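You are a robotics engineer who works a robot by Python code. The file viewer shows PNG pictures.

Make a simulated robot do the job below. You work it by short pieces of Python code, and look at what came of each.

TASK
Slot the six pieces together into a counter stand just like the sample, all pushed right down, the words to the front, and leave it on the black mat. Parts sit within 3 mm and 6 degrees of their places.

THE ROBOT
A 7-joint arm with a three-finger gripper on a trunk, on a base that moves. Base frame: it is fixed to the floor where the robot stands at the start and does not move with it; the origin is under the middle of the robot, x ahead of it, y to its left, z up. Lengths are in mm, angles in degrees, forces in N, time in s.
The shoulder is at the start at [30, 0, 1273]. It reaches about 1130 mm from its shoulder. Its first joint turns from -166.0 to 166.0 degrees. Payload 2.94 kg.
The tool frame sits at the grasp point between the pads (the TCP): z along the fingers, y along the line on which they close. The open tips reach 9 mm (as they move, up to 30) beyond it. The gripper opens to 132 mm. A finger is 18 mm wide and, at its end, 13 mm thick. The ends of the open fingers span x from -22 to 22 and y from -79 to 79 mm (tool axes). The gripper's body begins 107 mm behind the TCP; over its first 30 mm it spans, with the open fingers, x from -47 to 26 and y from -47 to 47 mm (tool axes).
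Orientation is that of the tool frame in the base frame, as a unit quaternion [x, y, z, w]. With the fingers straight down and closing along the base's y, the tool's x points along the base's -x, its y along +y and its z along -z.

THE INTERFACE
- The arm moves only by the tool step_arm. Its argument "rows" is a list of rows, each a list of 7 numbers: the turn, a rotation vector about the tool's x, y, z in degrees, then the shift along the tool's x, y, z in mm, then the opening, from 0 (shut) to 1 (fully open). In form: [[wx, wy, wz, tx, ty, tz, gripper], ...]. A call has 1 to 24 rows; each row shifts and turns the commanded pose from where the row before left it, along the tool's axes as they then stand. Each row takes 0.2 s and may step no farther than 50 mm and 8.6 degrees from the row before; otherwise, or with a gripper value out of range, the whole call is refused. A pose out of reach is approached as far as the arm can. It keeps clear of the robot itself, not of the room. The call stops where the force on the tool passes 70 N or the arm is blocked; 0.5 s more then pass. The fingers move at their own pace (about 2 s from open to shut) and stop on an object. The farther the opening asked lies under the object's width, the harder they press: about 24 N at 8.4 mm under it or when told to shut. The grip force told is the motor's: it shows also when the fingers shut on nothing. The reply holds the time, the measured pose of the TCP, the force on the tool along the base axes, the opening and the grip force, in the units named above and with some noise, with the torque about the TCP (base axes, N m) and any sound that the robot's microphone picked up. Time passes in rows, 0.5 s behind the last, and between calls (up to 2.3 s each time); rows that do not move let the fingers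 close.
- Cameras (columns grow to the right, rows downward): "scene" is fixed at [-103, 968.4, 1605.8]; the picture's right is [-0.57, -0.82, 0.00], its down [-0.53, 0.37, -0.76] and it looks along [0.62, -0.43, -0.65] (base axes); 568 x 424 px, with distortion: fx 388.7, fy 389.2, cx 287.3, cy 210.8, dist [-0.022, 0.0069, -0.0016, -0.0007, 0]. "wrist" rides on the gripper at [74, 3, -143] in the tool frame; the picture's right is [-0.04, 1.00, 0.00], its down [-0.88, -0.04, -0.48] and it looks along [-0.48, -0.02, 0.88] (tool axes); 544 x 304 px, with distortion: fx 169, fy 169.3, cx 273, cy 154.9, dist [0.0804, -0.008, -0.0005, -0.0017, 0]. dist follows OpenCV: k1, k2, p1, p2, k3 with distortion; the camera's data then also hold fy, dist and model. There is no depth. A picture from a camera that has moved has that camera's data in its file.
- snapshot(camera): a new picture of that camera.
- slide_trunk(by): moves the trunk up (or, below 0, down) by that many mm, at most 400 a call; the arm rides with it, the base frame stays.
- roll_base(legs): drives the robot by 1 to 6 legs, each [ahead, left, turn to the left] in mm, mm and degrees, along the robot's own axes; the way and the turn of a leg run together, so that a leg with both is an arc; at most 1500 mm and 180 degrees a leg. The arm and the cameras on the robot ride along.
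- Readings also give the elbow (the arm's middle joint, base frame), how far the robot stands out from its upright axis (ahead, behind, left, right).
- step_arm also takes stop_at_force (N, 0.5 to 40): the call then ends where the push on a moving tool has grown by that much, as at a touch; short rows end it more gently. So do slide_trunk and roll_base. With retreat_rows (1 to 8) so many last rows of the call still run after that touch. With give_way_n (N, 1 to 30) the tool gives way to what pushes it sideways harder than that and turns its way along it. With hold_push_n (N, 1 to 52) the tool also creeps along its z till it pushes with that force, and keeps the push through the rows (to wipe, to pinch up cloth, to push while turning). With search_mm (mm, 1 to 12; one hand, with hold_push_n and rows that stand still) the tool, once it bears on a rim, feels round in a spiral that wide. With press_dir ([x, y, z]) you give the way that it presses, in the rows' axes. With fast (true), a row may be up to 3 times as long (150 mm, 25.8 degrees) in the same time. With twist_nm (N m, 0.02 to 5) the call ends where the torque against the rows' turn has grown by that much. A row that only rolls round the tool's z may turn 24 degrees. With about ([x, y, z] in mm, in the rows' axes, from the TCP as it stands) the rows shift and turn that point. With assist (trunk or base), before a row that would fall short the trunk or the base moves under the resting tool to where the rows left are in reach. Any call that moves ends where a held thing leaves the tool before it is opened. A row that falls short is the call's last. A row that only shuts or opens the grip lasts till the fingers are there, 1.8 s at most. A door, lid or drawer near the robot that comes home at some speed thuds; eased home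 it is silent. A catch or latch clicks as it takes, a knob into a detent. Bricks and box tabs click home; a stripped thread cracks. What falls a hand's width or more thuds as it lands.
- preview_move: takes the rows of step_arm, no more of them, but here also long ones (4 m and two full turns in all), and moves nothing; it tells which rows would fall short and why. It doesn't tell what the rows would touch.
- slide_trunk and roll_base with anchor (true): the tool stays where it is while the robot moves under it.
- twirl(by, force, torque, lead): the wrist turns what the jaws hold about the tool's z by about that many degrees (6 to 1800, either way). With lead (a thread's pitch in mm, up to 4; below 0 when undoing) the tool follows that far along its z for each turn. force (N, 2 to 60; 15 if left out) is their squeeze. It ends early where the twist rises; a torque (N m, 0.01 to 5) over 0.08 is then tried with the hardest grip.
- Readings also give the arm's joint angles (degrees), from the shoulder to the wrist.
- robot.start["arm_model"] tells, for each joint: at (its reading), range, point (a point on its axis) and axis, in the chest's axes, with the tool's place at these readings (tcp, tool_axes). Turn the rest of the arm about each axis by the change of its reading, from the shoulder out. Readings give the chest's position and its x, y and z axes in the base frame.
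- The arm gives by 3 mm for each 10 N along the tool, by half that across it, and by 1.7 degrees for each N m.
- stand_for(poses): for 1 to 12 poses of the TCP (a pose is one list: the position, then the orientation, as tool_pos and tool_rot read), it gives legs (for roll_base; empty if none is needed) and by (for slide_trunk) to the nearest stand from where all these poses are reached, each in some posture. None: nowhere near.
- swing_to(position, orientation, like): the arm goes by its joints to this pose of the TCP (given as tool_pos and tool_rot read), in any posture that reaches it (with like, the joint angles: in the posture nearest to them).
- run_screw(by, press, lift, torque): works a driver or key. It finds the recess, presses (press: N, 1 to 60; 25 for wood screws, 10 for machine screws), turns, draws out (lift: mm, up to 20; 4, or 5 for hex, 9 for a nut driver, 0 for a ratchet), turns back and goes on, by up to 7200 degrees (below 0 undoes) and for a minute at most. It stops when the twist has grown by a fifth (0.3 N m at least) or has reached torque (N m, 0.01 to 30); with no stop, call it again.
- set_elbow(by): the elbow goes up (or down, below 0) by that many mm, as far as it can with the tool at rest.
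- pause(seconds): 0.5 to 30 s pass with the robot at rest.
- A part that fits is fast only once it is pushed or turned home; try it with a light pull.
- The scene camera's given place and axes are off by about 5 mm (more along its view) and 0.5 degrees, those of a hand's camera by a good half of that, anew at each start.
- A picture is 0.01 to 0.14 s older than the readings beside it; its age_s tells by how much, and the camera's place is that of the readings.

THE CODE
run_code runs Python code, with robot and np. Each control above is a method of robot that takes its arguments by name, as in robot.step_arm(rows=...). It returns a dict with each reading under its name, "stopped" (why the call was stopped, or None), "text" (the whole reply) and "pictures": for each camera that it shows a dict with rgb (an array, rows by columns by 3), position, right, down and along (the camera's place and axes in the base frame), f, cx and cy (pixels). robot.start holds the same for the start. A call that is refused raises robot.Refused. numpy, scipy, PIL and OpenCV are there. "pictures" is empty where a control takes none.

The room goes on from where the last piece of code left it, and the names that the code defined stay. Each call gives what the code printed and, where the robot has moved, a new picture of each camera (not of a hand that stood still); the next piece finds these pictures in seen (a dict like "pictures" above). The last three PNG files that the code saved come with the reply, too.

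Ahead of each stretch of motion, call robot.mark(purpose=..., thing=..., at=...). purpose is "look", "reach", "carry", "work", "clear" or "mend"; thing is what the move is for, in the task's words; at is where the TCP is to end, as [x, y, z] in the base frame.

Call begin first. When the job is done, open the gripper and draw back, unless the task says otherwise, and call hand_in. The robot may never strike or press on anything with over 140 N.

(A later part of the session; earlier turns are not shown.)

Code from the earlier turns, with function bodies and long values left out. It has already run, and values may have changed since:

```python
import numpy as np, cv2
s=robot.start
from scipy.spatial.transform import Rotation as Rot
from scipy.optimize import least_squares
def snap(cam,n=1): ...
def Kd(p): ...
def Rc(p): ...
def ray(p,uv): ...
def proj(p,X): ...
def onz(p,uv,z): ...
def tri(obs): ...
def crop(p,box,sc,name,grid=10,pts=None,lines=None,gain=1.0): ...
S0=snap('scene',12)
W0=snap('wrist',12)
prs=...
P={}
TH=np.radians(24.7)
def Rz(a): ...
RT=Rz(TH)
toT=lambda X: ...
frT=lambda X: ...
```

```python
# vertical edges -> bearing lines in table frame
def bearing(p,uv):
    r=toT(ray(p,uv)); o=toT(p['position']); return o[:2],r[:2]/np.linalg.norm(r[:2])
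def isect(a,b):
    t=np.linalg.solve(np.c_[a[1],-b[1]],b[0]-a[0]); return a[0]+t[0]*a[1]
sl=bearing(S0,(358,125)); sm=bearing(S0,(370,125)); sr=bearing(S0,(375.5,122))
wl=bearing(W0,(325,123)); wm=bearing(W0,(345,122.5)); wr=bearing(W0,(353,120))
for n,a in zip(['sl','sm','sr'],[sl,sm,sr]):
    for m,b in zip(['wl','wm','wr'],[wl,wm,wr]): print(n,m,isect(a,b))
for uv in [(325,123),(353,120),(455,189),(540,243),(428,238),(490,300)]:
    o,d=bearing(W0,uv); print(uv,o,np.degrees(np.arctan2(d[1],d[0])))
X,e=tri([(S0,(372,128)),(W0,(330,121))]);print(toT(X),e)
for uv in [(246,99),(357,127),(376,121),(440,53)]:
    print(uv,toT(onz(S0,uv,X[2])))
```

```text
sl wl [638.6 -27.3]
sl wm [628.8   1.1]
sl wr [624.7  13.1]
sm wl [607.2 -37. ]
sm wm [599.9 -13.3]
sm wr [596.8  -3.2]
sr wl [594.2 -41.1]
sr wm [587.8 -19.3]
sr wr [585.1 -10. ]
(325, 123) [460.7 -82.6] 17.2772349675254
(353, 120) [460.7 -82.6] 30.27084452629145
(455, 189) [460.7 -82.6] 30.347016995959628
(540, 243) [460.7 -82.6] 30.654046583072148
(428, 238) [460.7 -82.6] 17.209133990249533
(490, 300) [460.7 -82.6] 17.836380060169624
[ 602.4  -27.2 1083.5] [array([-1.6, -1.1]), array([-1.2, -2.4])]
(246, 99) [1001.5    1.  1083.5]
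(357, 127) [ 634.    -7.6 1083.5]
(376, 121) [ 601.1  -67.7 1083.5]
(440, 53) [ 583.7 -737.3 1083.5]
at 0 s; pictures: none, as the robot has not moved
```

```python
from scipy.spatial.transform import Slerp
from scipy.interpolate import CubicSpline, PchipInterpolator
last=dict(robot.start)
LOG=[]
def upd(r,show=True):
    global last
    last=r; LOG.append({k:v for k,v in r.items() if k!='pictures'})
    if show:
        p,R=cur()
        print('stop:',r['stopped'],'| T pos',np.round(toT(p),1),'ang',np.round(angT(R),2).tolist(),'F',np.round(toT(r['ft_force']),1),'M',np.round(toT(r['ft_torque']),2).tolist(),'w',r['grip_width'],'ff',r['finger_force'],'t',r['clock'])
        known=('clock','tool_pos','tool_rot','ft_force','ft_torque','grip_width','finger_force','joint angles','elbow','trunk travel','robot x','stands out','chest')
        for l in r['text'].split('\n'):
            if not l.startswith(known): print('   >',l)
    return r
def cur(): return np.array(last['tool_pos'],float),Rot.from_quat(last['tool_rot']).as_matrix()
RD=np.diag([-1.,1,-1])
def oriT(yaw=0,pitch=0,roll=0):
    # pitch>0: fingers lean forward (+u); roll about u
    return RT@Rot.from_euler('ZXY',[yaw,roll,-pitch],degrees=True).as_matrix()@RD
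def angT(R):
    a=Rot.from_matrix(RT.T@R@RD.T).as_euler('ZXY',degrees=True); return np.array([a[0],-a[2],a[1]])
def rows_from(poses,p0,R0):
    rows=[]
    for p,R,g in poses:
        w=Rot.from_matrix(R0.T@R).as_rotvec(degrees=True); t=R0.T@(p-p0)
        rows.append([float(x) for x in (*w,*t,g)]); p0,R0=p,R
    return rows
def path(wps,R1,g,n=None,vmax=40,rr=(0,1),rad=40,start=None):
    p0,R0=cur() if start is None else start
    pts=[p0]+[np.array(w,float) for w in wps]
    D=[pts[0]]
    for i in range(1,len(pts)-1):
        a,b,c=pts[i-1:i+2]; r1=min(rad,np.linalg.norm(b-a)/2); r2=min(rad,np.linalg.norm(c-b)/2)
        A=b+(a-b)/np.linalg.norm(a-b)*r1; C=b+(c-b)/np.linalg.norm(c-b)*r2
        for t in np.linspace(0,1,20): D.append((1-t)**2*A+2*t*(1-t)*b+t*t*C)
    D.append(pts[-1]); D=np.array(D)
    L=np.r_[0,np.cumsum(np.linalg.norm(np.diff(D,axis=0),axis=1)+1e-9)]
    if R1 is None: R1=R0
    ang=np.degrees(Rot.from_matrix(R0.T@R1).magnitude())
    if n is None: n=int(np.clip(np.ceil(max(L[-1]*1.5/vmax,ang*1.5/6/(rr[1]-rr[0]),2)),1,24))
    sl=Slerp([0,1],Rot.from_matrix([R0,R1])); out=[]
    for i in range(1,n+1):
        t=i/n; e=3*t*t-2*t**3
        p=np.array([np.interp(e*L[-1],L,D[:,k]) for k in range(3)])
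        out.append((p,sl(np.clip((e-rr[0])/(rr[1]-rr[0]),0,1)).as_matrix(),g))
    return rows_from(out,p0,R0)
r=robot.snapshot(camera='wrist'); print(r.keys()); print(r['text'])
rows=path([[425,115,1040]],RD,30/132)
print(len(rows)); print(robot.preview_move(rows=rows)['text'])
```

```text
dict_keys(['stopped', 'text', 'taken', 'pictures'])
taken
10
every row is in reach
at 0 s; pictures: scene, wrist
```

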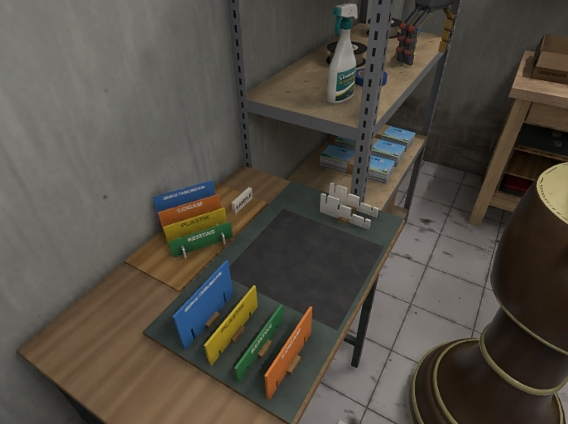

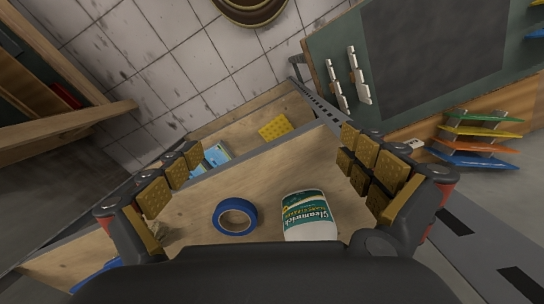

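```python
robot.mark(purpose='reach',thing='white side piece',at=[425,115,1040])
r=upd(robot.step_arm(rows=rows))
print(r['text'])
S1=snap('scene',6); W1=snap('wrist',16)
crop(S1,(340,0,568,230),5,'a.png',gain=1.5)
crop(W1,(0,0,544,304),3,'b.png',grid=20,gain=1.3)
```

```text
stop: None | T pos [ 433.9  -74.3 1041.8] ang [-24.81, -0.0, 0.23] F [-0.5  0.3  0. ] M [0.0, 0.01, 0.02] w 30.0 ff 0.1 t 3.2
   > joints allow a turn about the tool's z of: [150.0, -180.0]
clock: 3.2
tool_pos: [425.3, 113.8, 1041.8]
tool_rot: [0.001, 1.0, 0.002, 0.0]
ft_force: [-0.6, 0.1, 0.0]
ft_torque: [0.0, 0.01, 0.02]
grip_width: 30.0
finger_force: 0.1
joint angles: [-15.8, 4.5, 29.2, 118.3, 0.7, 27.7, 15.2]
elbow: [200.9, 50.5, 1656.6]
joints allow a turn about the tool's z of: [150.0, -180.0]
trunk travel left (down, up): [-336.0, 204.0]
robot x, y, heading: [-2.2, 0.4, -0.0]
stands out: [486.0, 270.0, 314.0, 270.0]
chest position: [4.0, 2.2, 1272.6]
chest axes: [[1.0, 0.0, -0.0033], [0.0, 1.0, -0.0018], [0.0033, 0.0018, 1.0]]
at 3 s; pictures: scene, wrist, a.png, b.png
```

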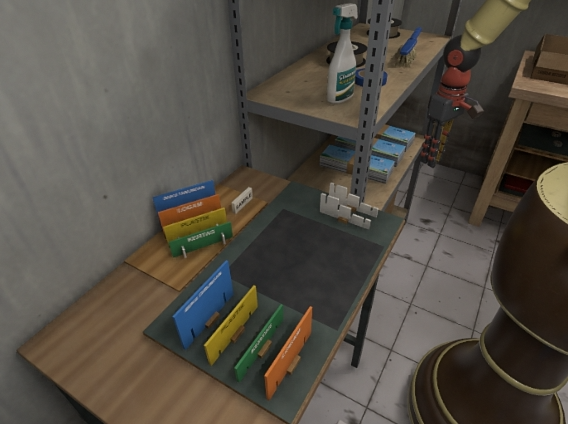

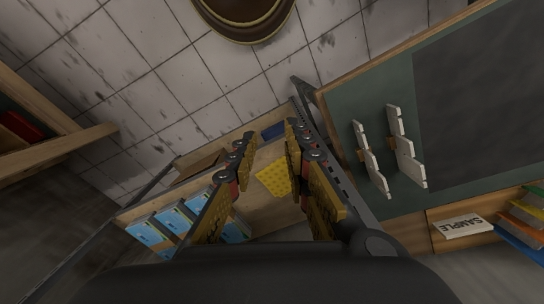

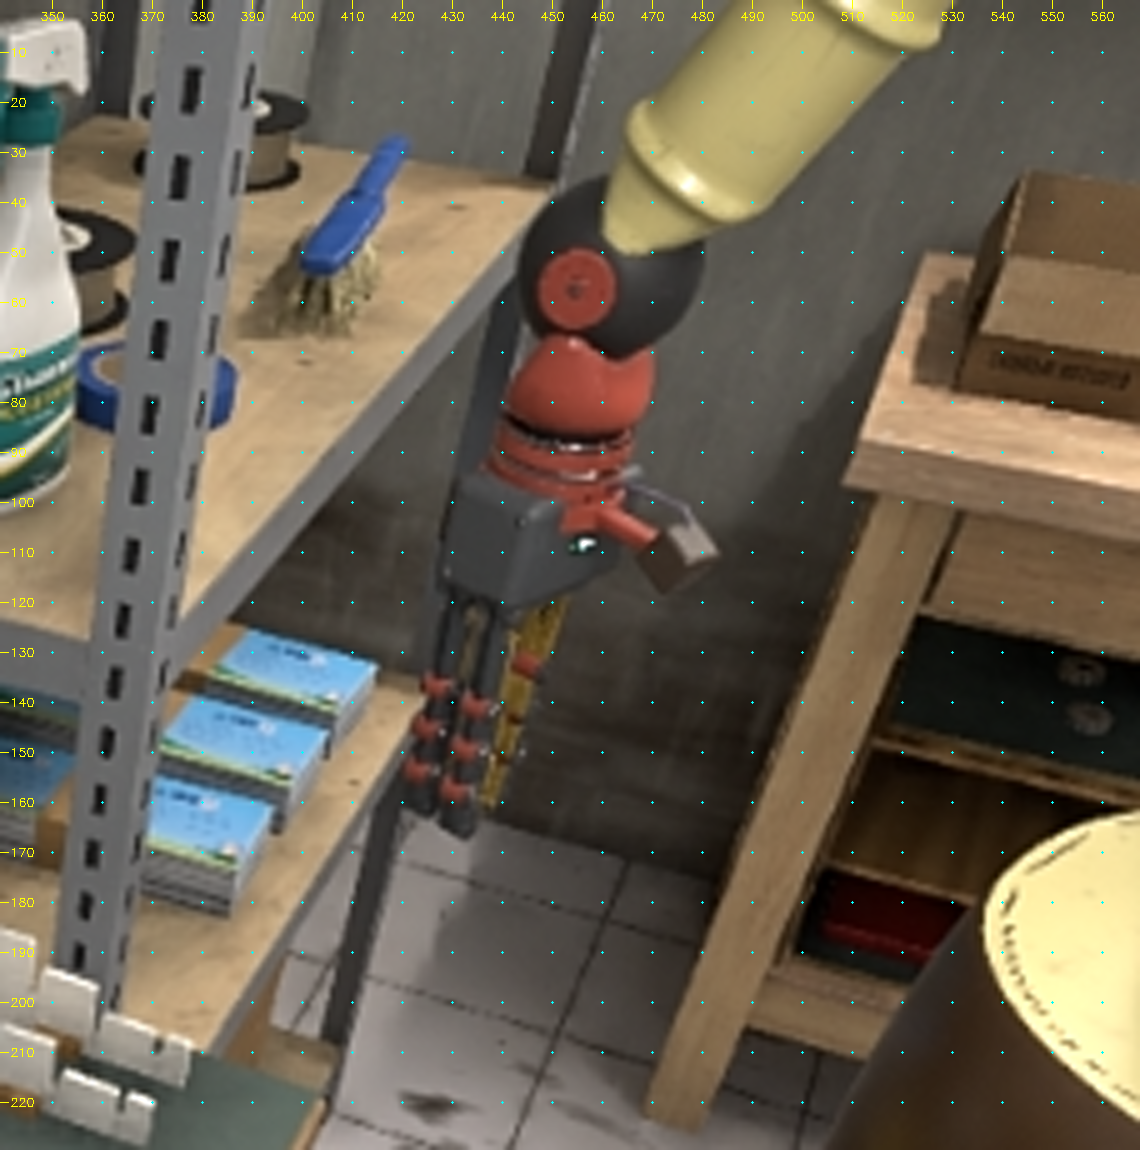

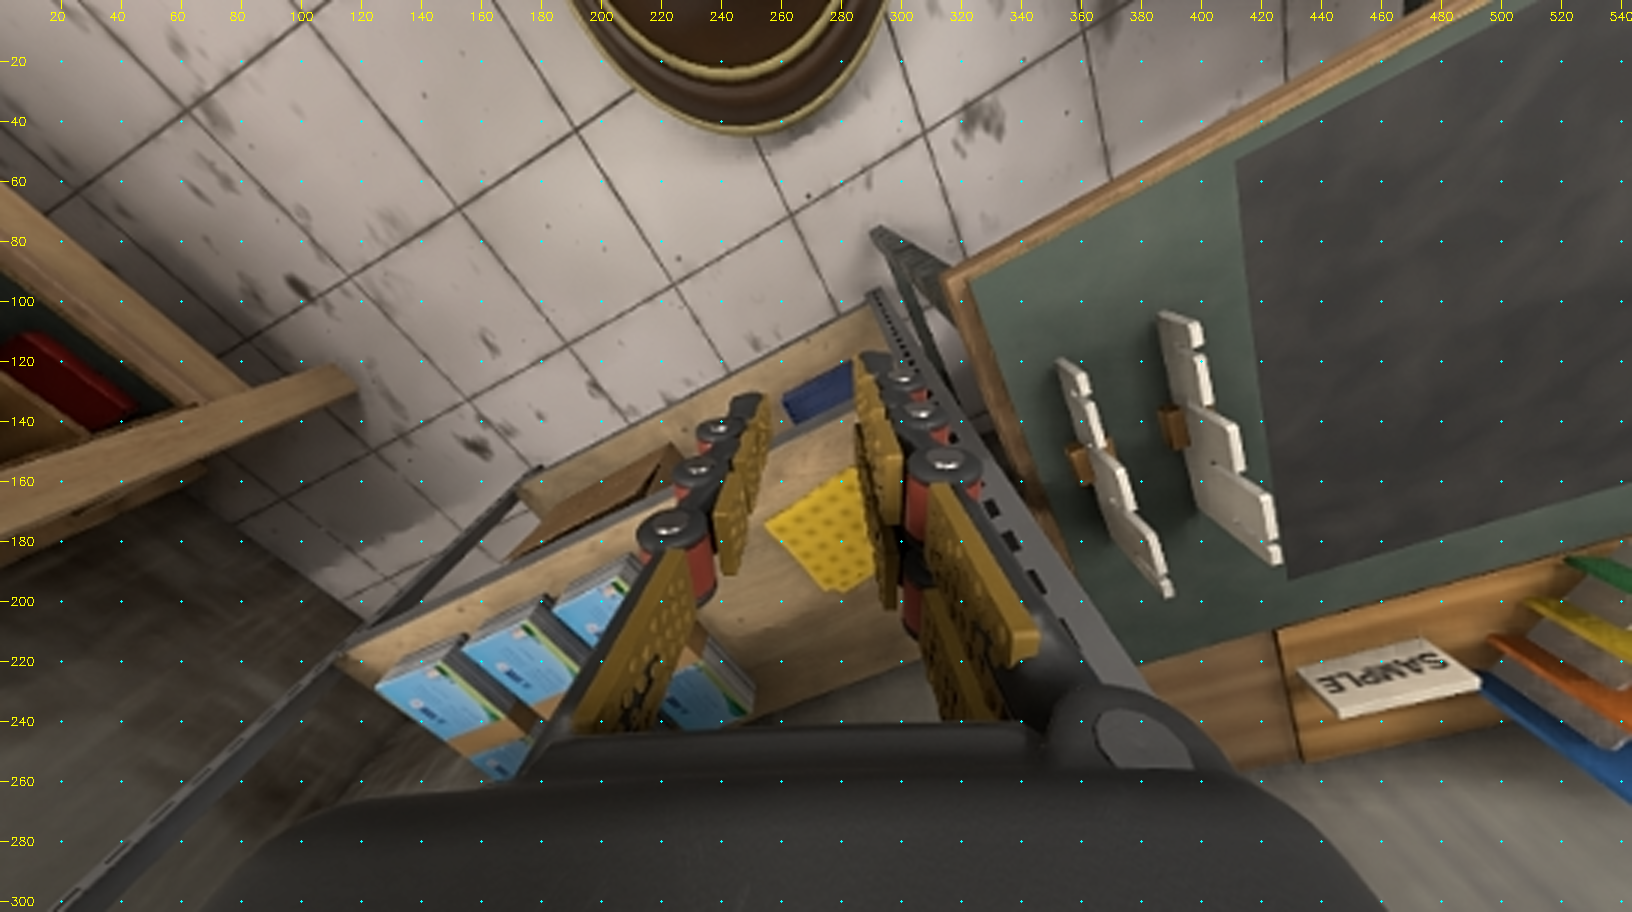

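```python
d=frT([50,320,0])[:2]-np.array(last['robot x, y, heading'][:2]); th=TH
M=np.array([[np.sin(th),-(1-np.cos(th))],[1-np.cos(th),np.sin(th)]])/th
al=np.linalg.solve(M,d); print(al)
for t in np.linspace(.1,1,10):
    a=th*t; Mt=np.array([[np.sin(a),-(1-np.cos(a))],[1-np.cos(a),np.sin(a)]])/th
    b=np.r_[Mt@al,0]; print(toT(b)[:2],toT(b+Rz(a)@[425,115,0])[:2])
robot.mark(purpose='reach',thing='white side piece',at=frT([477,434,1042]).tolist())
r=upd(robot.roll_base(legs=[[float(al[0]),float(al[1]),24.7]])); print(r['text'])
S2=snap('scene',6); W2=snap('wrist',24)
crop(W2,(0,0,544,304),3,'b.png',grid=20,gain=1.3)
```

```text
[-17.7 324.9]
[11.3 30.5] [448.2 -23.8]
[21.3 61.5] [460.2  26. ]
[30.  92.8] [469.9  76.3]
[ 37.2 124.6] [477.5 127. ]
[ 43.2 156.6] [482.9 178. ]
[ 47.7 188.8] [486.1 229.1]
[ 50.8 221.2] [487.1 280.4]
[ 52.6 253.7] [485.9 331.6]
[ 52.9 286.2] [482.5 382.8]
[ 51.8 318.7] [476.8 433.7]
stop: stopped in leg 1: the robot was blocked (the scanner: something stands in the base's way); the commanded pose is now the measured one | T pos [ 484.1  358.5 1042.9] ang [-3.5, 0.06, 0.34] F [0.4 0.1 0. ] M [0.01, -0.04, 0.03] w 30.0 ff 0.1 t 9.8
   > stops so far: 1
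   > stopped in leg 1: the robot was blocked (the scanner: something stands in the base's way); the commanded pose is now the measured one
clock: 9.8
tool_pos: [290.0, 528.0, 1042.9]
tool_rot: [-0.184, 0.983, 0.003, 0.0]
ft_force: [0.3, 0.3, 0.0]
ft_torque: [0.02, -0.03, 0.03]
grip_width: 30.0
finger_force: 0.1
joint angles: [-15.7, 4.5, 29.2, 118.4, 0.6, 27.7, 15.2]
elbow: [103.7, 384.3, 1660.1]
trunk travel left (down, up): [-336.0, 204.0]
robot x, y, heading: [-65.0, 269.2, 21.0]
stands out: [486.0, 278.0, 314.0, 270.0]
chest position: [-62.2, 271.9, 1271.9]
chest axes: [[0.9316, 0.3634, -0.0034], [-0.3635, 0.9316, -0.0018], [0.0025, 0.0029, 1.0]]
stops so far: 1
stopped in leg 1: the robot was blocked (the scanner: something stands in the base's way); the commanded pose is now the measured one
at 10 s; pictures: scene, wrist, b.png
```

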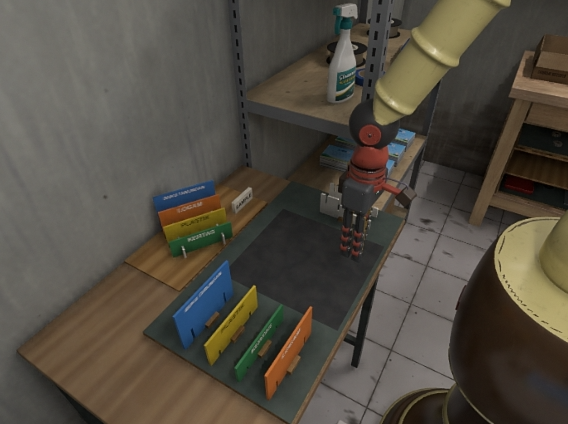

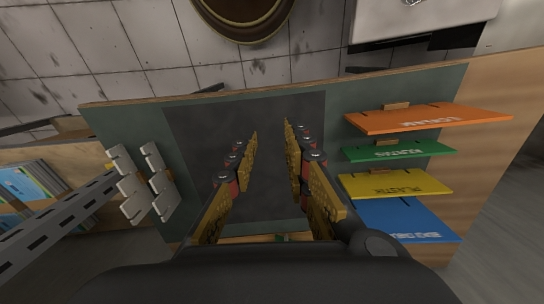

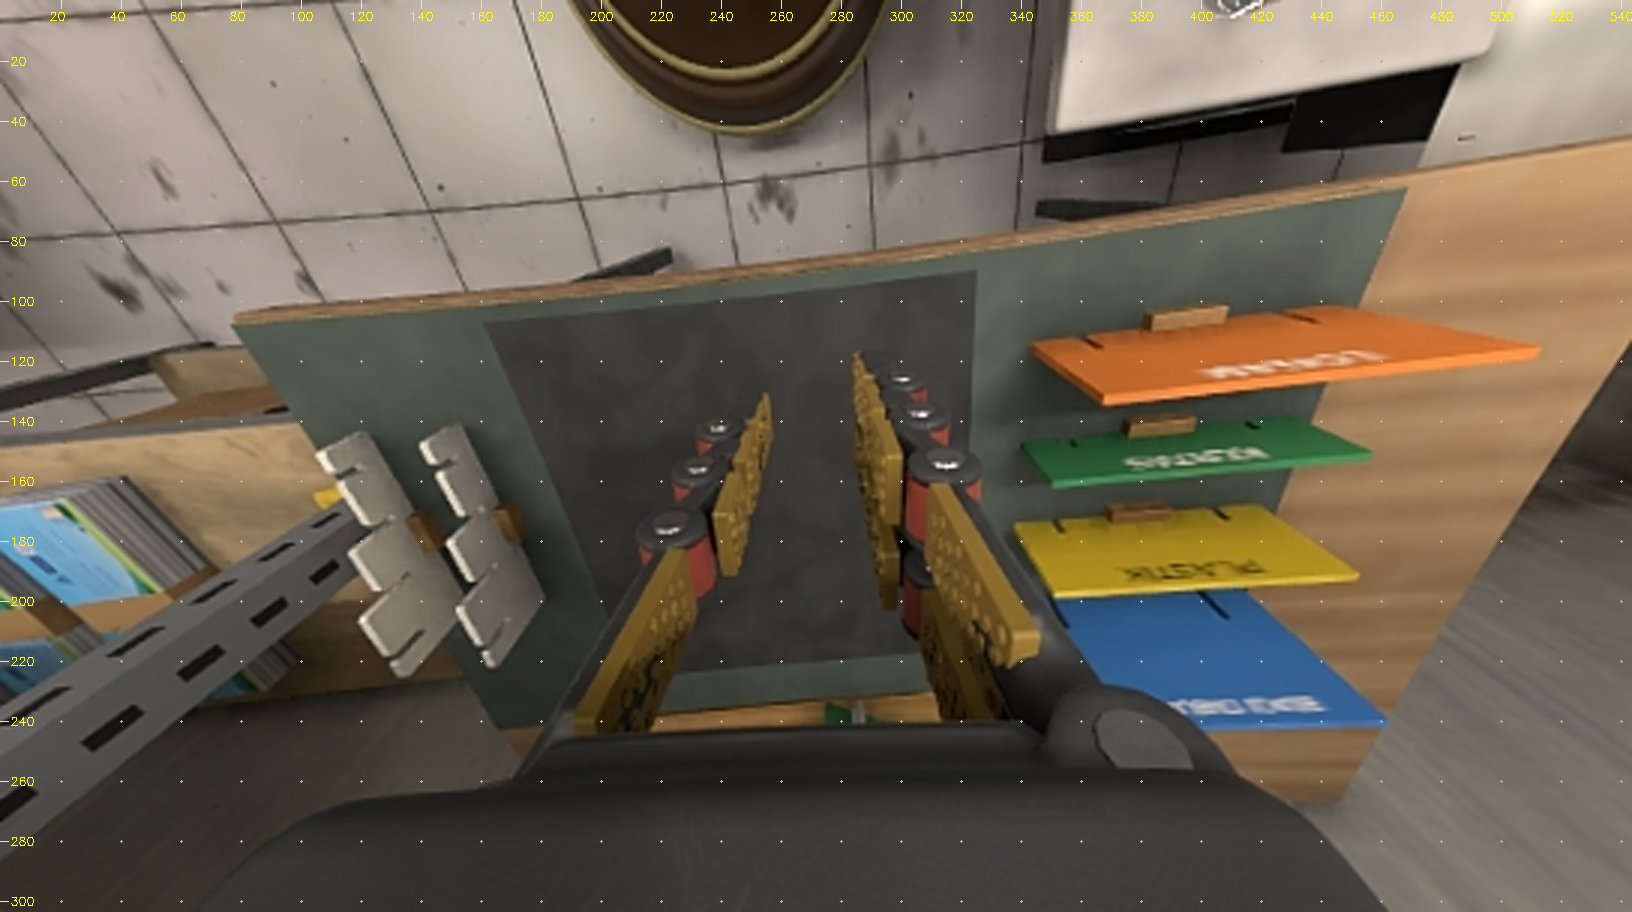

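```python
crop(W2,(95,130,195,235),12,'a.png',gain=1.4)
crop(W2,(330,90,520,250),8,'b.png',gain=1.3)
crop(W1,(340,95,440,205),12,'c.png',gain=1.3)
print(toT(onz(W2,(347,53),0)),toT(W2['position']), toT(np.r_[last['robot x, y, heading'][:2],0]))
for k,uv in {'matFR':(161,107.3),'matFL':(325.3,89.5)}.items(): print(k,toT(onz(W2,uv,854)))
```

```text
[419.7 807.9   0. ] [ 410.4  365.6 1185.7] [ 53.4 271.7   0. ]
matFR [466.2 151.7 854. ]
matFL [464.3 457.7 854. ]
at 10 s; pictures: a.png, b.png, c.png
```

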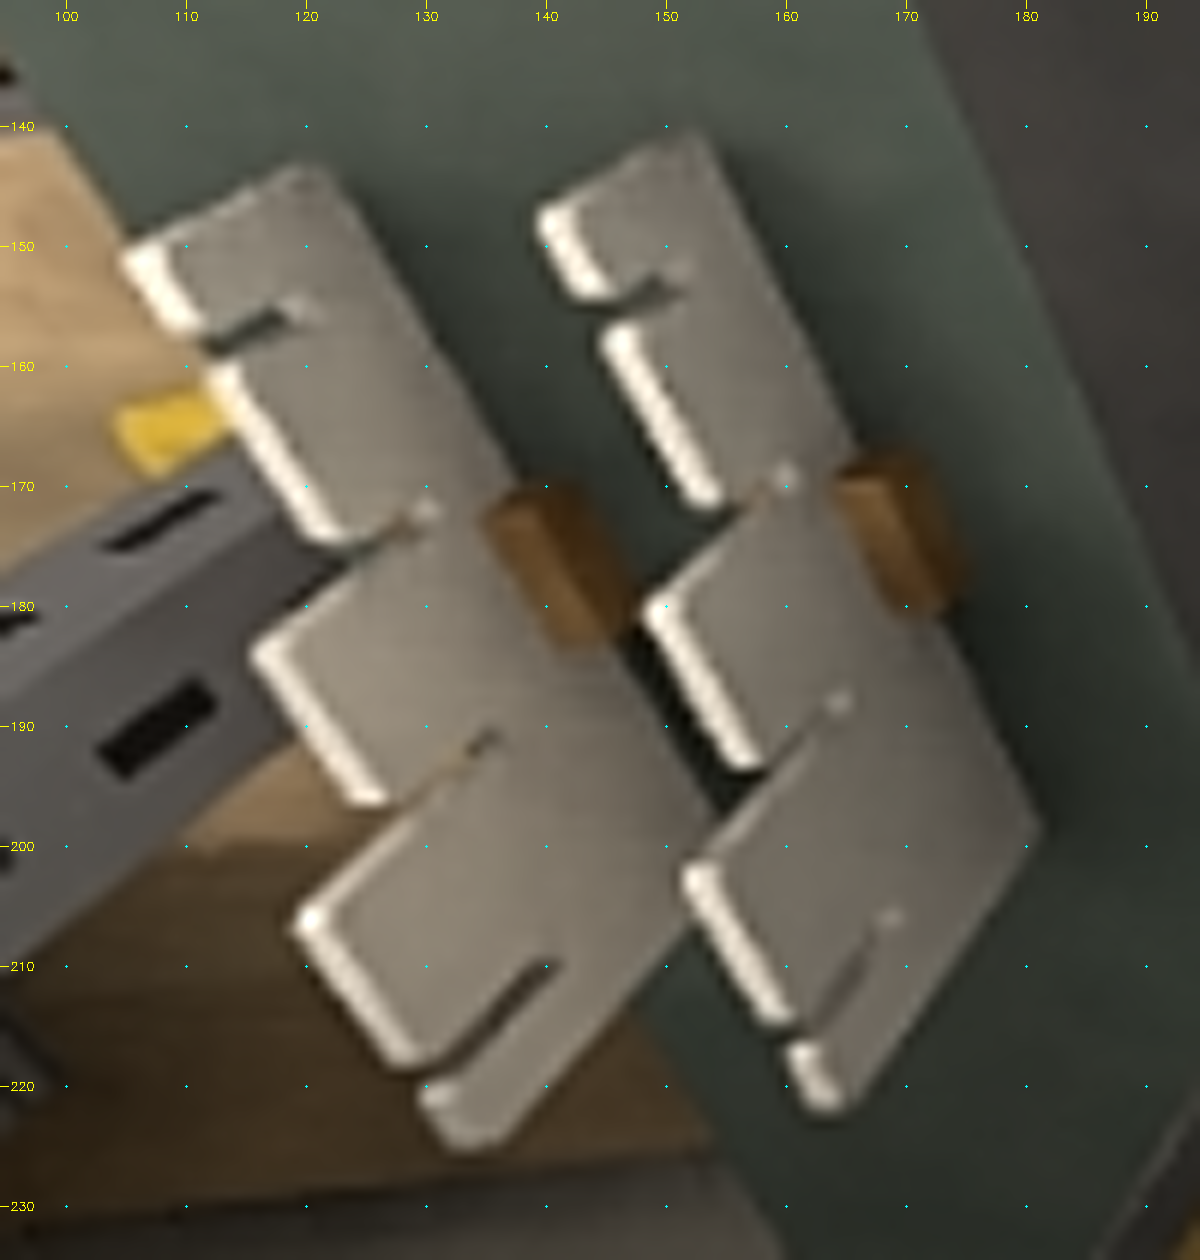

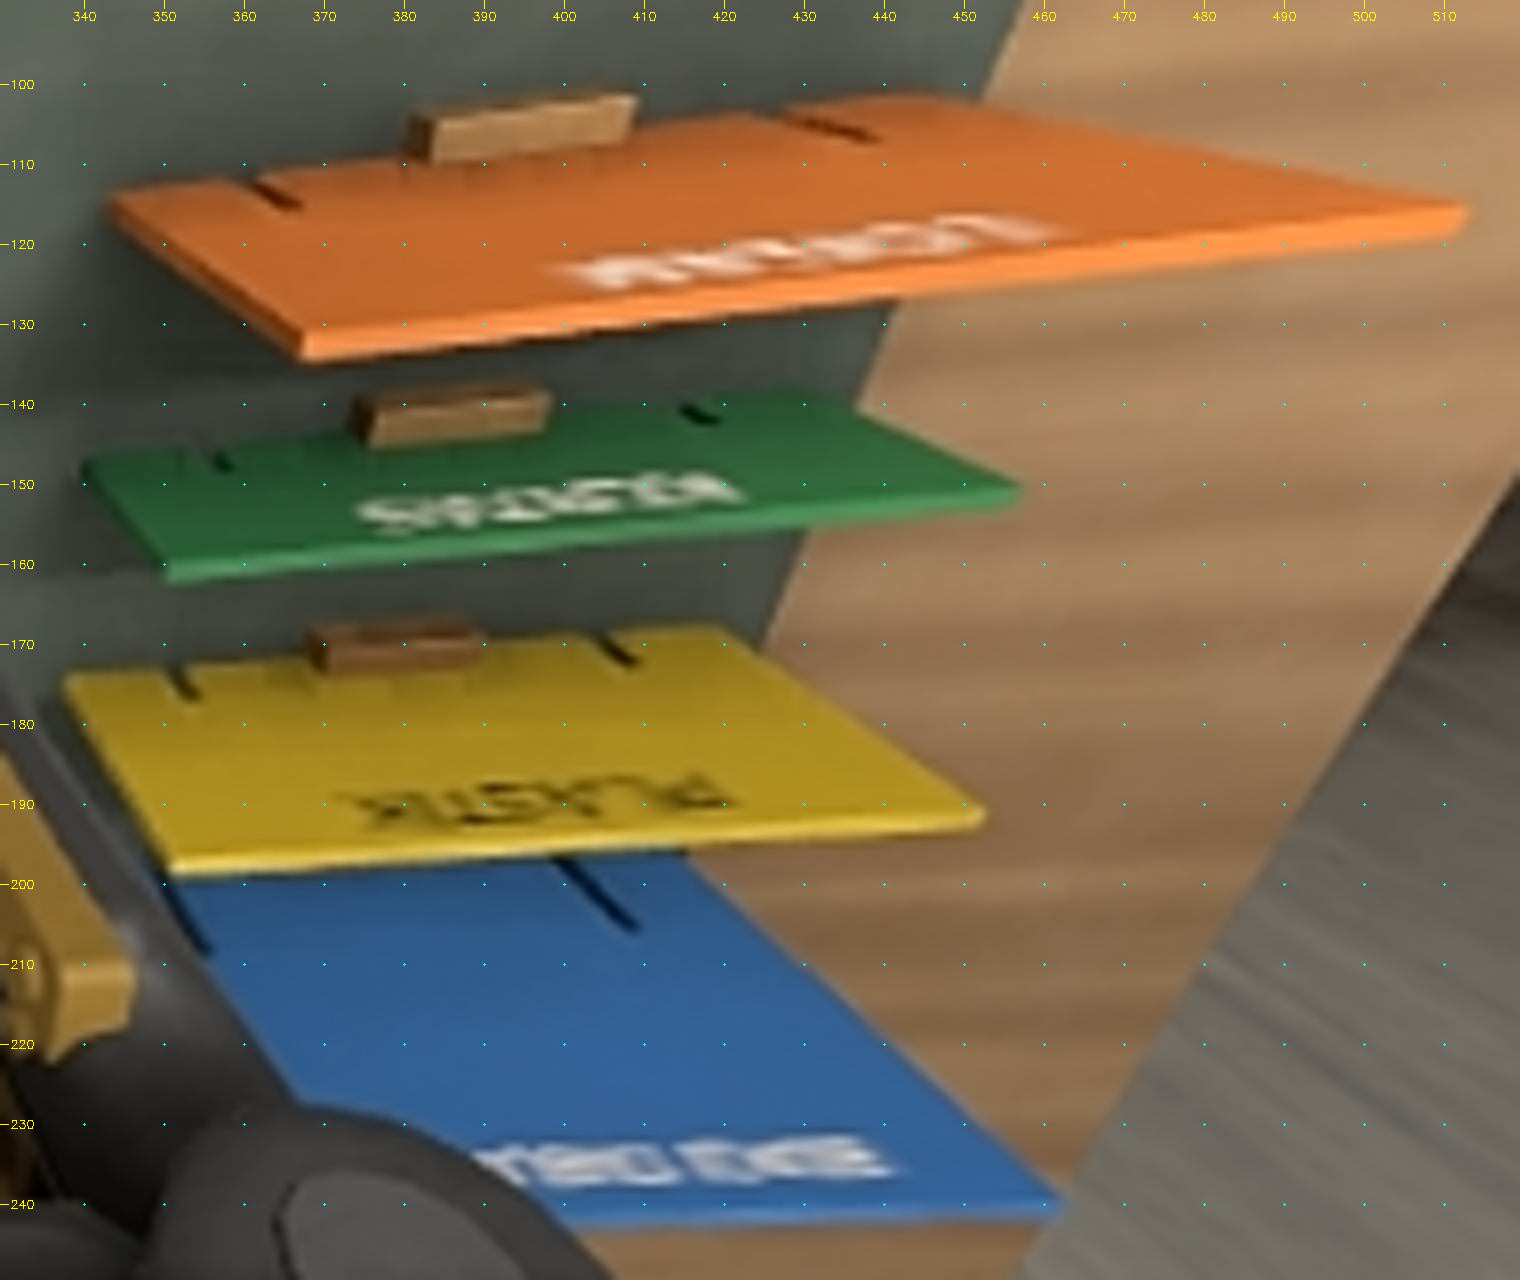

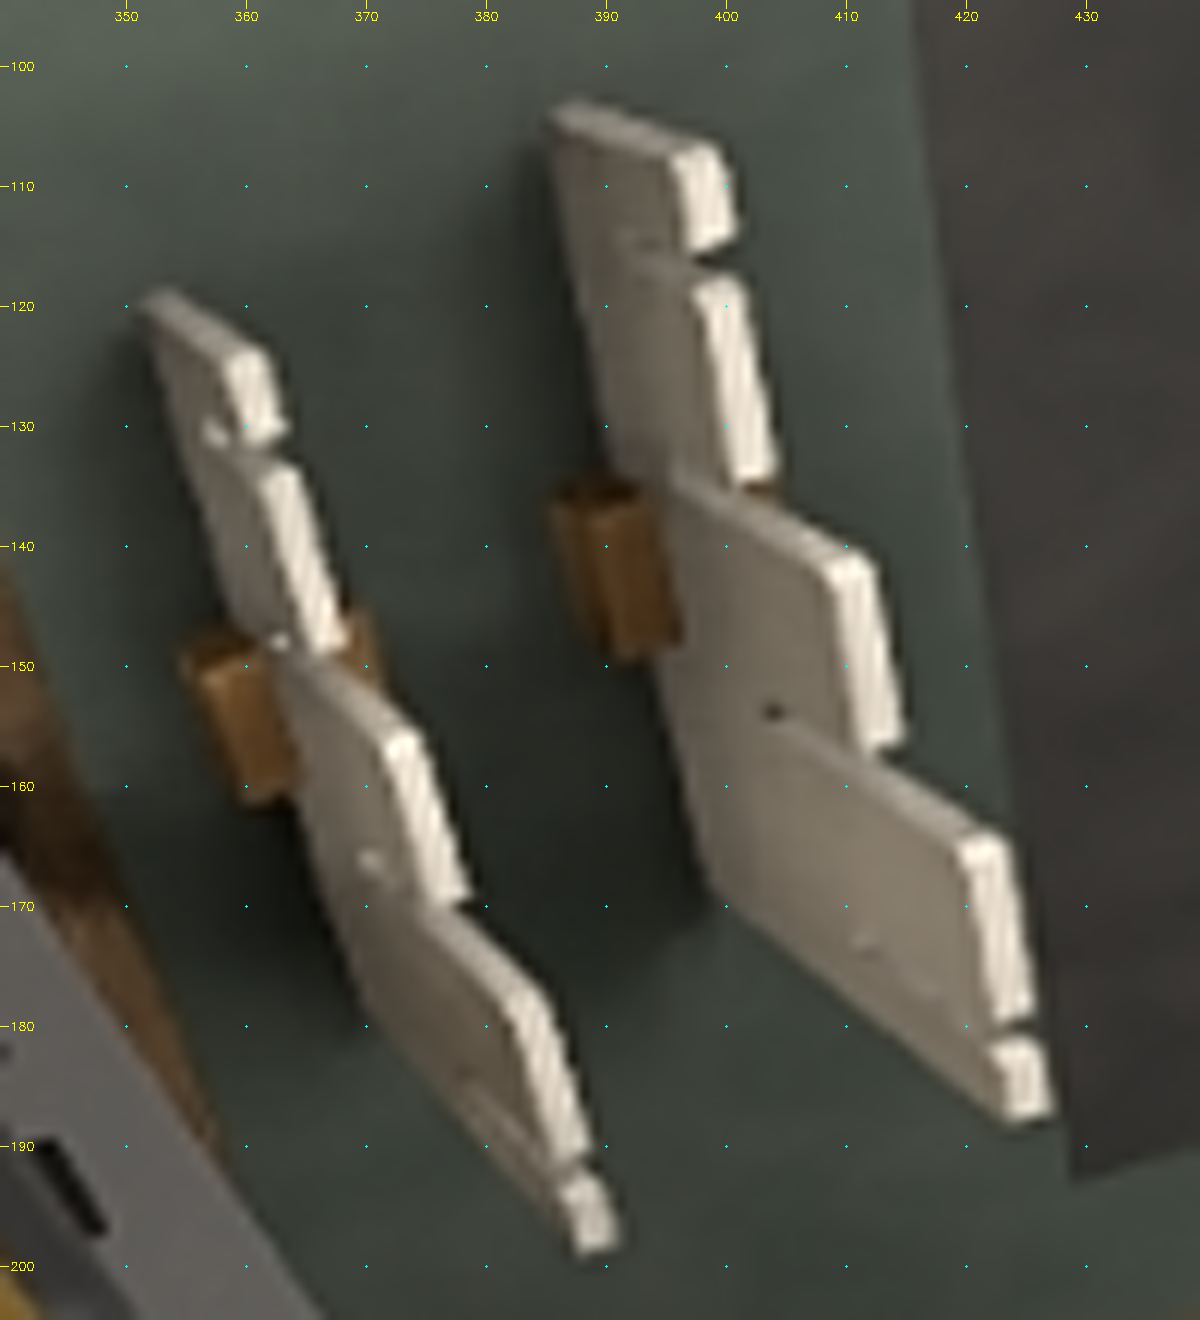

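```python
np.set_printoptions(precision=2,suppress=True,linewidth=160)
PR={}  # name: (prior, sigma, step)
def par(n,v,s,st=0.3): PR[n]=(v,s,st); Q[n]=v
Q={}
for i in 'xyz':
    par('w_r'+i,0,0.35,0.08); par('w_t'+i,0,3); par('s_r'+i,0,0.6,0.04); par('s_t'+i,0,6 if i!='z' else 12,0.6)
par('w_f',0,0.5,0.15); par('s_f',0,0.5,0.15); par('w_cx',0,1,0.25); par('w_cy',0,1,0.25); par('w_k1',0,0.003,0.001)
par('od_u',0,5);par('od_v',0,5);par('od_a',0,0.4,0.05)
par('z0',854,10)
for n,v in dict(sL=156,sT=6,sh1=32,sh2=50,sh3=68,sp=40,sw=4.6,sd0=14,sd1=14,sd2=22,sd3=32,so=0,pW=170,pT=4,pS=102,pw=6.6,Hg=50,Hy=70,Ho=92,Hb=114,Dg=14,Dy=14,Do=22,Db=32).items(): par(n,v,10,0.4)
par('sc',1.5,1,0.4); par('pc',1.5,1,0.4); par('zp',0,3); par('zs',0,3)
par('mu',620,20);par('mv',307,20);par('mU',320,20);par('mV',300,20);par('ma',0,3,0.1)
def objpar(n,u,v,z=0,sz=0.01,sl=1.0,sp=0.02):
    par(n+'_u',u,20);par(n+'_v',v,20);par(n+'_z',z,sz);par(n+'_a',0,3,0.2);par(n+'_l',0,sl,0.3);par(n+'_p',0,sp,0.2)
for n,u,v in [('A',600,114),('B',600,54),('o',510,578),('g',580,578),('y',650,578),('b',720,578)]: objpar(n,u,v)
V={}
def addview(n,p,kind,pre=False):
    V[n]=dict(p=p,kind=kind,pre=pre,o=toT(p['position']),R=Rc(p)@RT)
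    if kind=='w':
        for i in 'xyz': par(n+'_r'+i,0,0.06,0.08); par(n+'_t'+i,0,0.3)
addview('S0',S0,'s');addview('W0',W0,'w',True);addview('W1',W1,'w',True);addview('W2',W2,'w')
def rv(v): return cv2.Rodrigues(np.radians(np.array(v,float)))[0]
def cam(n,q):
    v=V[n];k=v['kind'];o=v['o'];R=v['R']
    dr=np.array([q[k+'_r'+i]+q.get(n+'_r'+i,0) for i in 'xyz']);dt=np.array([q[k+'_t'+i]+q.get(n+'_t'+i,0) for i in 'xyz'])
    o=o+dt@R; R=rv(dr).T@R
    if v['pre']:
        Z=Rz(np.radians(q['od_a'])); o=Z@o+[q['od_u'],q['od_v'],0]; R=R@Z.T
    p=v['p']; fs=1+q[k+'_f']/100; d=np.array(p['dist'],float).copy(); d[0]+=q.get(k+'_k1',0)
    return o,R,p['f']*fs,p['fy']*fs,p['cx']+q.get(k+'_cx',0),p['cy']+q.get(k+'_cy',0),d
def pj(c,X):
    o,R,fx,fy,cx,cy,d=c
    Y=(np.asarray(X,float)-o)@R.T; x=Y[...,0]/Y[...,2]; y=Y[...,1]/Y[...,2]; r2=x*x+y*y
    k=1+d[0]*r2+d[1]*r2*r2
    return np.stack([fx*(x*k+2*d[2]*x*y+d[3]*(r2+2*x*x))+cx, fy*(y*k+d[2]*(r2+2*y*y)+2*d[3]*x*y)+cy],-1)
def unpj(c,uv):
    o,R,fx,fy,cx,cy,d=c
    x=cv2.undistortPointsIter(np.array(uv,float).reshape(-1,1,2),np.array([[fx,0,cx],[0,fy,cy],[0,0,1.]]),d,None,None,(3,100,1e-9)).reshape(-1,2)
    return np.c_[x,np.ones(len(x))]@R
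def hit(vn,uv,axis,val):
    c=cam(vn,Q); r=unpj(c,uv); return c[0]+r*((val-c[0][axis])/r[:,axis])[:,None]
isside=lambda n:n[0] in 'AB'
def opose(n,q):
    # local axes follow table axes: side long along u, plate long along v
    if n=='m': return np.array([q['mu'],q['mv'],q['z0']]),Rz(np.radians(q['ma']))
    z=q['z0']+q[n+'_z']+((q['zs'] if isside(n) else q['zp']) if len(n)==1 else 0)
    t=[q[n+'_l'],q[n+'_p'],0] if isside(n) else [q[n+'_p'],q[n+'_l'],0]
    return np.array([q[n+'_u'],q[n+'_v'],z]),Rz(np.radians(q[n+'_a']))@rv(t)
def opt(n,e,q):
    o,R=opose(n,q); return o+R@np.array(eval(e,{},q),float)
OBS=[('S0','m','-mU/2,-mV/2,0',(383.5,246)),('S0','m','mU/2,-mV/2,0',(282.8,208.2)),('S0','m','-mU/2,mV/2,0',(337.3,330.3)),
('W0','m','-mU/2,-mV/2,0',(359.2,8.3)),('W0','m','mU/2,-mV/2,0',(381.3,120.6)),('W0','m','mU/2,mV/2,0',(501.7,69)),
('W1','m','-mU/2,-mV/2,0',(411,53)),('W1','m','mU/2,-mV/2,0',(428.8,193)),
('W2','m','-mU/2,-mV/2,0',(161,107.3)),('W2','m','-mU/2,mV/2,0',(325.3,89.5)),
('S0','A','sL/2,0,sh3',(321.3,192.8)),('S0','A','-sL/2,0,sh1',(370.3,219.8)),('S0','B','sL/2,0,sh3',(330.3,182.3)),('S0','B','-sL/2,0,sh1',(377.5,208)),
('S0','A','sL/2,sT/2,0',(319.5,211.5)),('S0','A','-sL/2,sT/2,0',(368.3,229)),('S0','B','-sL/2,sT/2,0',(375.6,217.2)),
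('W0','A','sL/2,0,sh3',(370.5,104)),('W0','A','-sL/2,0,sh1',(352,45.2)),('W0','B','sL/2,0,sh3',(348.7,114)),('W0','B','-sL/2,0,sh1',(328.7,58.5)),
('W1','A','sL/2,0,sh3',(425.3,187.6)),('W1','A','-sL/2,0,sh1',(397.5,106.9)),('W1','B','sL/2,0,sh3',(389.7,198.7)),('W1','B','-sL/2,0,sh1',(359.8,123.8)),
('W1','A','-sL/2,0,0',(386.5,103.3)),('W1','B','-sL/2,0,0',(352.4,118.8)),('W1','A','sL/2,-sT/2,0',(398.5,168.7)),
('W2','A','sL/2,0,sh3',(163.3,222)),('W2','A','-sL/2,0,sh1',(140.3,146.8)),('W2','B','sL/2,0,sh3',(133.5,225.3)),('W2','B','-sL/2,0,sh1',(106,150.3)),
('W2','A','-sL/2,sT/2,0',(152.8,140.3)),('W2','B','-sL/2,sT/2,0',(121.5,143.2)),('W2','A','sL/2,sT/2,0',(181.5,198.5)),
('W2','A','-sp/2,0,sd1',(160,169.2)),('W2','A','sp/2,0,sd2',(164.3,187.8)),('W2','A','1.5*sp,0,sd3',(168.7,205.8)),('W2','A','-1.5*sp,0,sd0',(151,152)),('W2','A','sp/2-3,0,sh2',(157,193.5)),
('W2','o','0,-pW/2,Ho',(367.3,133)),('W2','o','0,pW/2,Ho',(512.6,116.7)),('W2','o','-pT/2,-pW/2,0',(343,113.5)),('W2','o','-pT/2,pW/2,0',(443.5,101)),
('W2','g','0,-pW/2,Hg',(350,161.2)),('W2','g','0,pW/2,Hg',(456.8,151)),('W2','g','-pT/2,-pW/2,0',(339.8,146.6)),('W2','g','-pT/2,pW/2,0',(430.5,138)),
('W2','y','0,-pW/2,Hy',(350.5,198.3)),('W2','y','0,pW/2,Hy',(452.5,191.5)),('W2','y','-pT/2,-pW/2,0',(337.3,173.8)),('W2','y','-pT/2,pW/2,0',(419.5,167.5)),
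('W2','b','0,pW/2,Hb',(462.3,240.5)),
('W2','o','-pT/2,-pS/2,Do',(366,115.6)),('W2','o','-pT/2,pS/2,Do',(437.6,107)),('W2','y','-pT/2,-pS/2,Dy',(353.7,177)),('W2','y','-pT/2,pS/2,Dy',(408.5,172.7)),
('W2','g','-pT/2,-pS/2,Dg',(358,148.4)),('W2','g','-pT/2,pS/2,Dg',(418.7,142.5)),('W2','b','-pT/2,pS/2,Db',(408.5,206)),
('S0','b','0,-pW/2,Hb',(226.5,259.7)),('S0','b','0,pW/2,Hb',(172.7,316.3)),('S0','y','0,-pW/2,Hy',(254.3,284.5)),('S0','y','0,pW/2,Hy',(204.4,345.3)),
('S0','g','0,-pW/2,Hg',(281.6,303.6)),('S0','g','0,pW/2,Hg',(234.8,367.7)),('S0','o','0,-pW/2,Ho',(310.8,305.5)),('S0','o','0,pW/2,Ho',(264.8,375.7)),
('S0','b','-pT/2,pW/2,0',(185,349.5)),('S0','b','-pT/2,-pW/2,0',(233,294.5)),('S0','y','-pT/2,pW/2,0',(211,365.5)),('S0','y','-pT/2,-pW/2,0',(257.3,306)),('S0','g','-pT/2,pW/2,0',(239,381.8)),('S0','o','-pT/2,pW/2,0',(268.5,399.5)),
('S0','b','-pT/2,pS/2,Db',(191.3,328.3)),('S0','b','-pT/2,-pS/2,Db',(223.4,292.3))]
def fitpts(names):
    def f(x):
        q=dict(Q);q.update(zip(names,x)); C={n:cam(n,q) for n in V}
        r=[(pj(C[v],opt(n,e,q))-uv)/0.35 for v,n,e,uv in OBS]
        return np.r_[np.ravel(r),[(q[n]-PR[n][0])/PR[n][1] for n in names]]
    s=least_squares(f,[Q[n] for n in names],loss='soft_l1',f_scale=2,diff_step=None)
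    Q.update(zip(names,s.x)); sd=np.sqrt(np.diag(np.linalg.inv(s.jac.T@s.jac)))
    e=s.fun[:2*len(OBS)].reshape(-1,2)*.35; print('rms',np.sqrt((e**2).mean()))
    for o,x in zip(OBS,e):
        if abs(x).max()>0.8: print(o,x)
    print('; '.join(f'{n} {Q[n]:.2f}±{d:.2f}' for n,d in zip(names,sd) if PR[n][1]>0.05))
fitpts(list(Q))
```

```text
rms 0.21570049311240194
w_rx -0.02±0.15; w_tx 1.06±2.68; s_rx 0.44±0.16; s_tx 4.96±3.87; w_ry -0.06±0.15; w_ty 0.09±2.60; s_ry -0.55±0.23; s_ty -0.54±3.39; w_rz -0.02±0.22; w_tz 0.99±2.78; s_rz 0.08±0.22; s_tz -6.37±6.33; w_f 0.28±0.42; s_f -0.05±0.43; w_cx 0.46±0.60; w_cy 0.69±0.69; od_u 2.52±2.13; od_v -0.51±2.65; od_a 0.17±0.16; z0 858.38±3.37; sL 154.74±0.96; sT 5.76±1.19; sh1 31.13±0.72; sh2 49.27±1.01; sh3 67.65±0.78; sp 39.74±0.46; sw 4.60±10.00; sd0 14.75±1.16; sd1 15.05±1.28; sd2 27.42±1.12; sd3 39.22±1.19; so 0.00±10.00; pW 170.51±1.12; pT 5.03±1.29; pS 109.94±0.86; pw 6.60±10.00; Hg 54.29±0.70; Hy 74.70±0.78; Ho 95.34±0.84; Hb 117.66±1.01; Dg 14.89±0.81; Dy 14.53±0.82; Do 26.55±0.81; Db 38.87±0.81; sc 1.50±1.00; pc 1.50±1.00; zp 0.46±1.11; zs 1.27±0.78; mu 622.99±3.28; mv 306.77±3.11; mU 318.27±2.02; mV 299.76±1.64; ma 0.37±0.27; A_u 603.37±3.39; A_v 111.82±3.40; A_a 0.25±0.32; A_l 0.39±0.46; B_u 603.44±3.50; B_v 51.72±3.58; B_a 0.15±0.40; B_l -0.10±0.75; o_u 512.57±2.97; o_v 575.73±3.09; o_a 0.21±0.29; o_l -0.09±0.46; g_u 582.13±3.14; g_v 576.22±3.22; g_a 0.30±0.32; g_l 0.37±0.74; y_u 652.06±3.35; y_v 576.52±3.35; y_a 0.44±0.32; y_l 0.47±0.60; b_u 722.29±3.63; b_v 577.14±3.49; b_a 0.21±0.36; b_l 0.37±0.49; W0_rx -0.04±0.06; W0_tx -0.15±0.31; W0_ry -0.06±0.06; W0_ty 0.06±0.30; W0_rz -0.02±0.06; W0_tz 0.09±0.30; W1_rx 0.02±0.06; W1_tx 0.15±0.31; W1_ry 0.05±0.06; W1_ty -0.03±0.29; W1_rz 0.00±0.06; W1_tz -0.12±0.30; W2_rx 0.02±0.06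; W2_tx 0.01±0.30; W2_ry -0.00±0.06; W2_ty -0.03±0.30; W2_rz 0.02±0.06; W2_tz 0.04±0.30
at 10 s; pictures: none, as the robot has not moved
```

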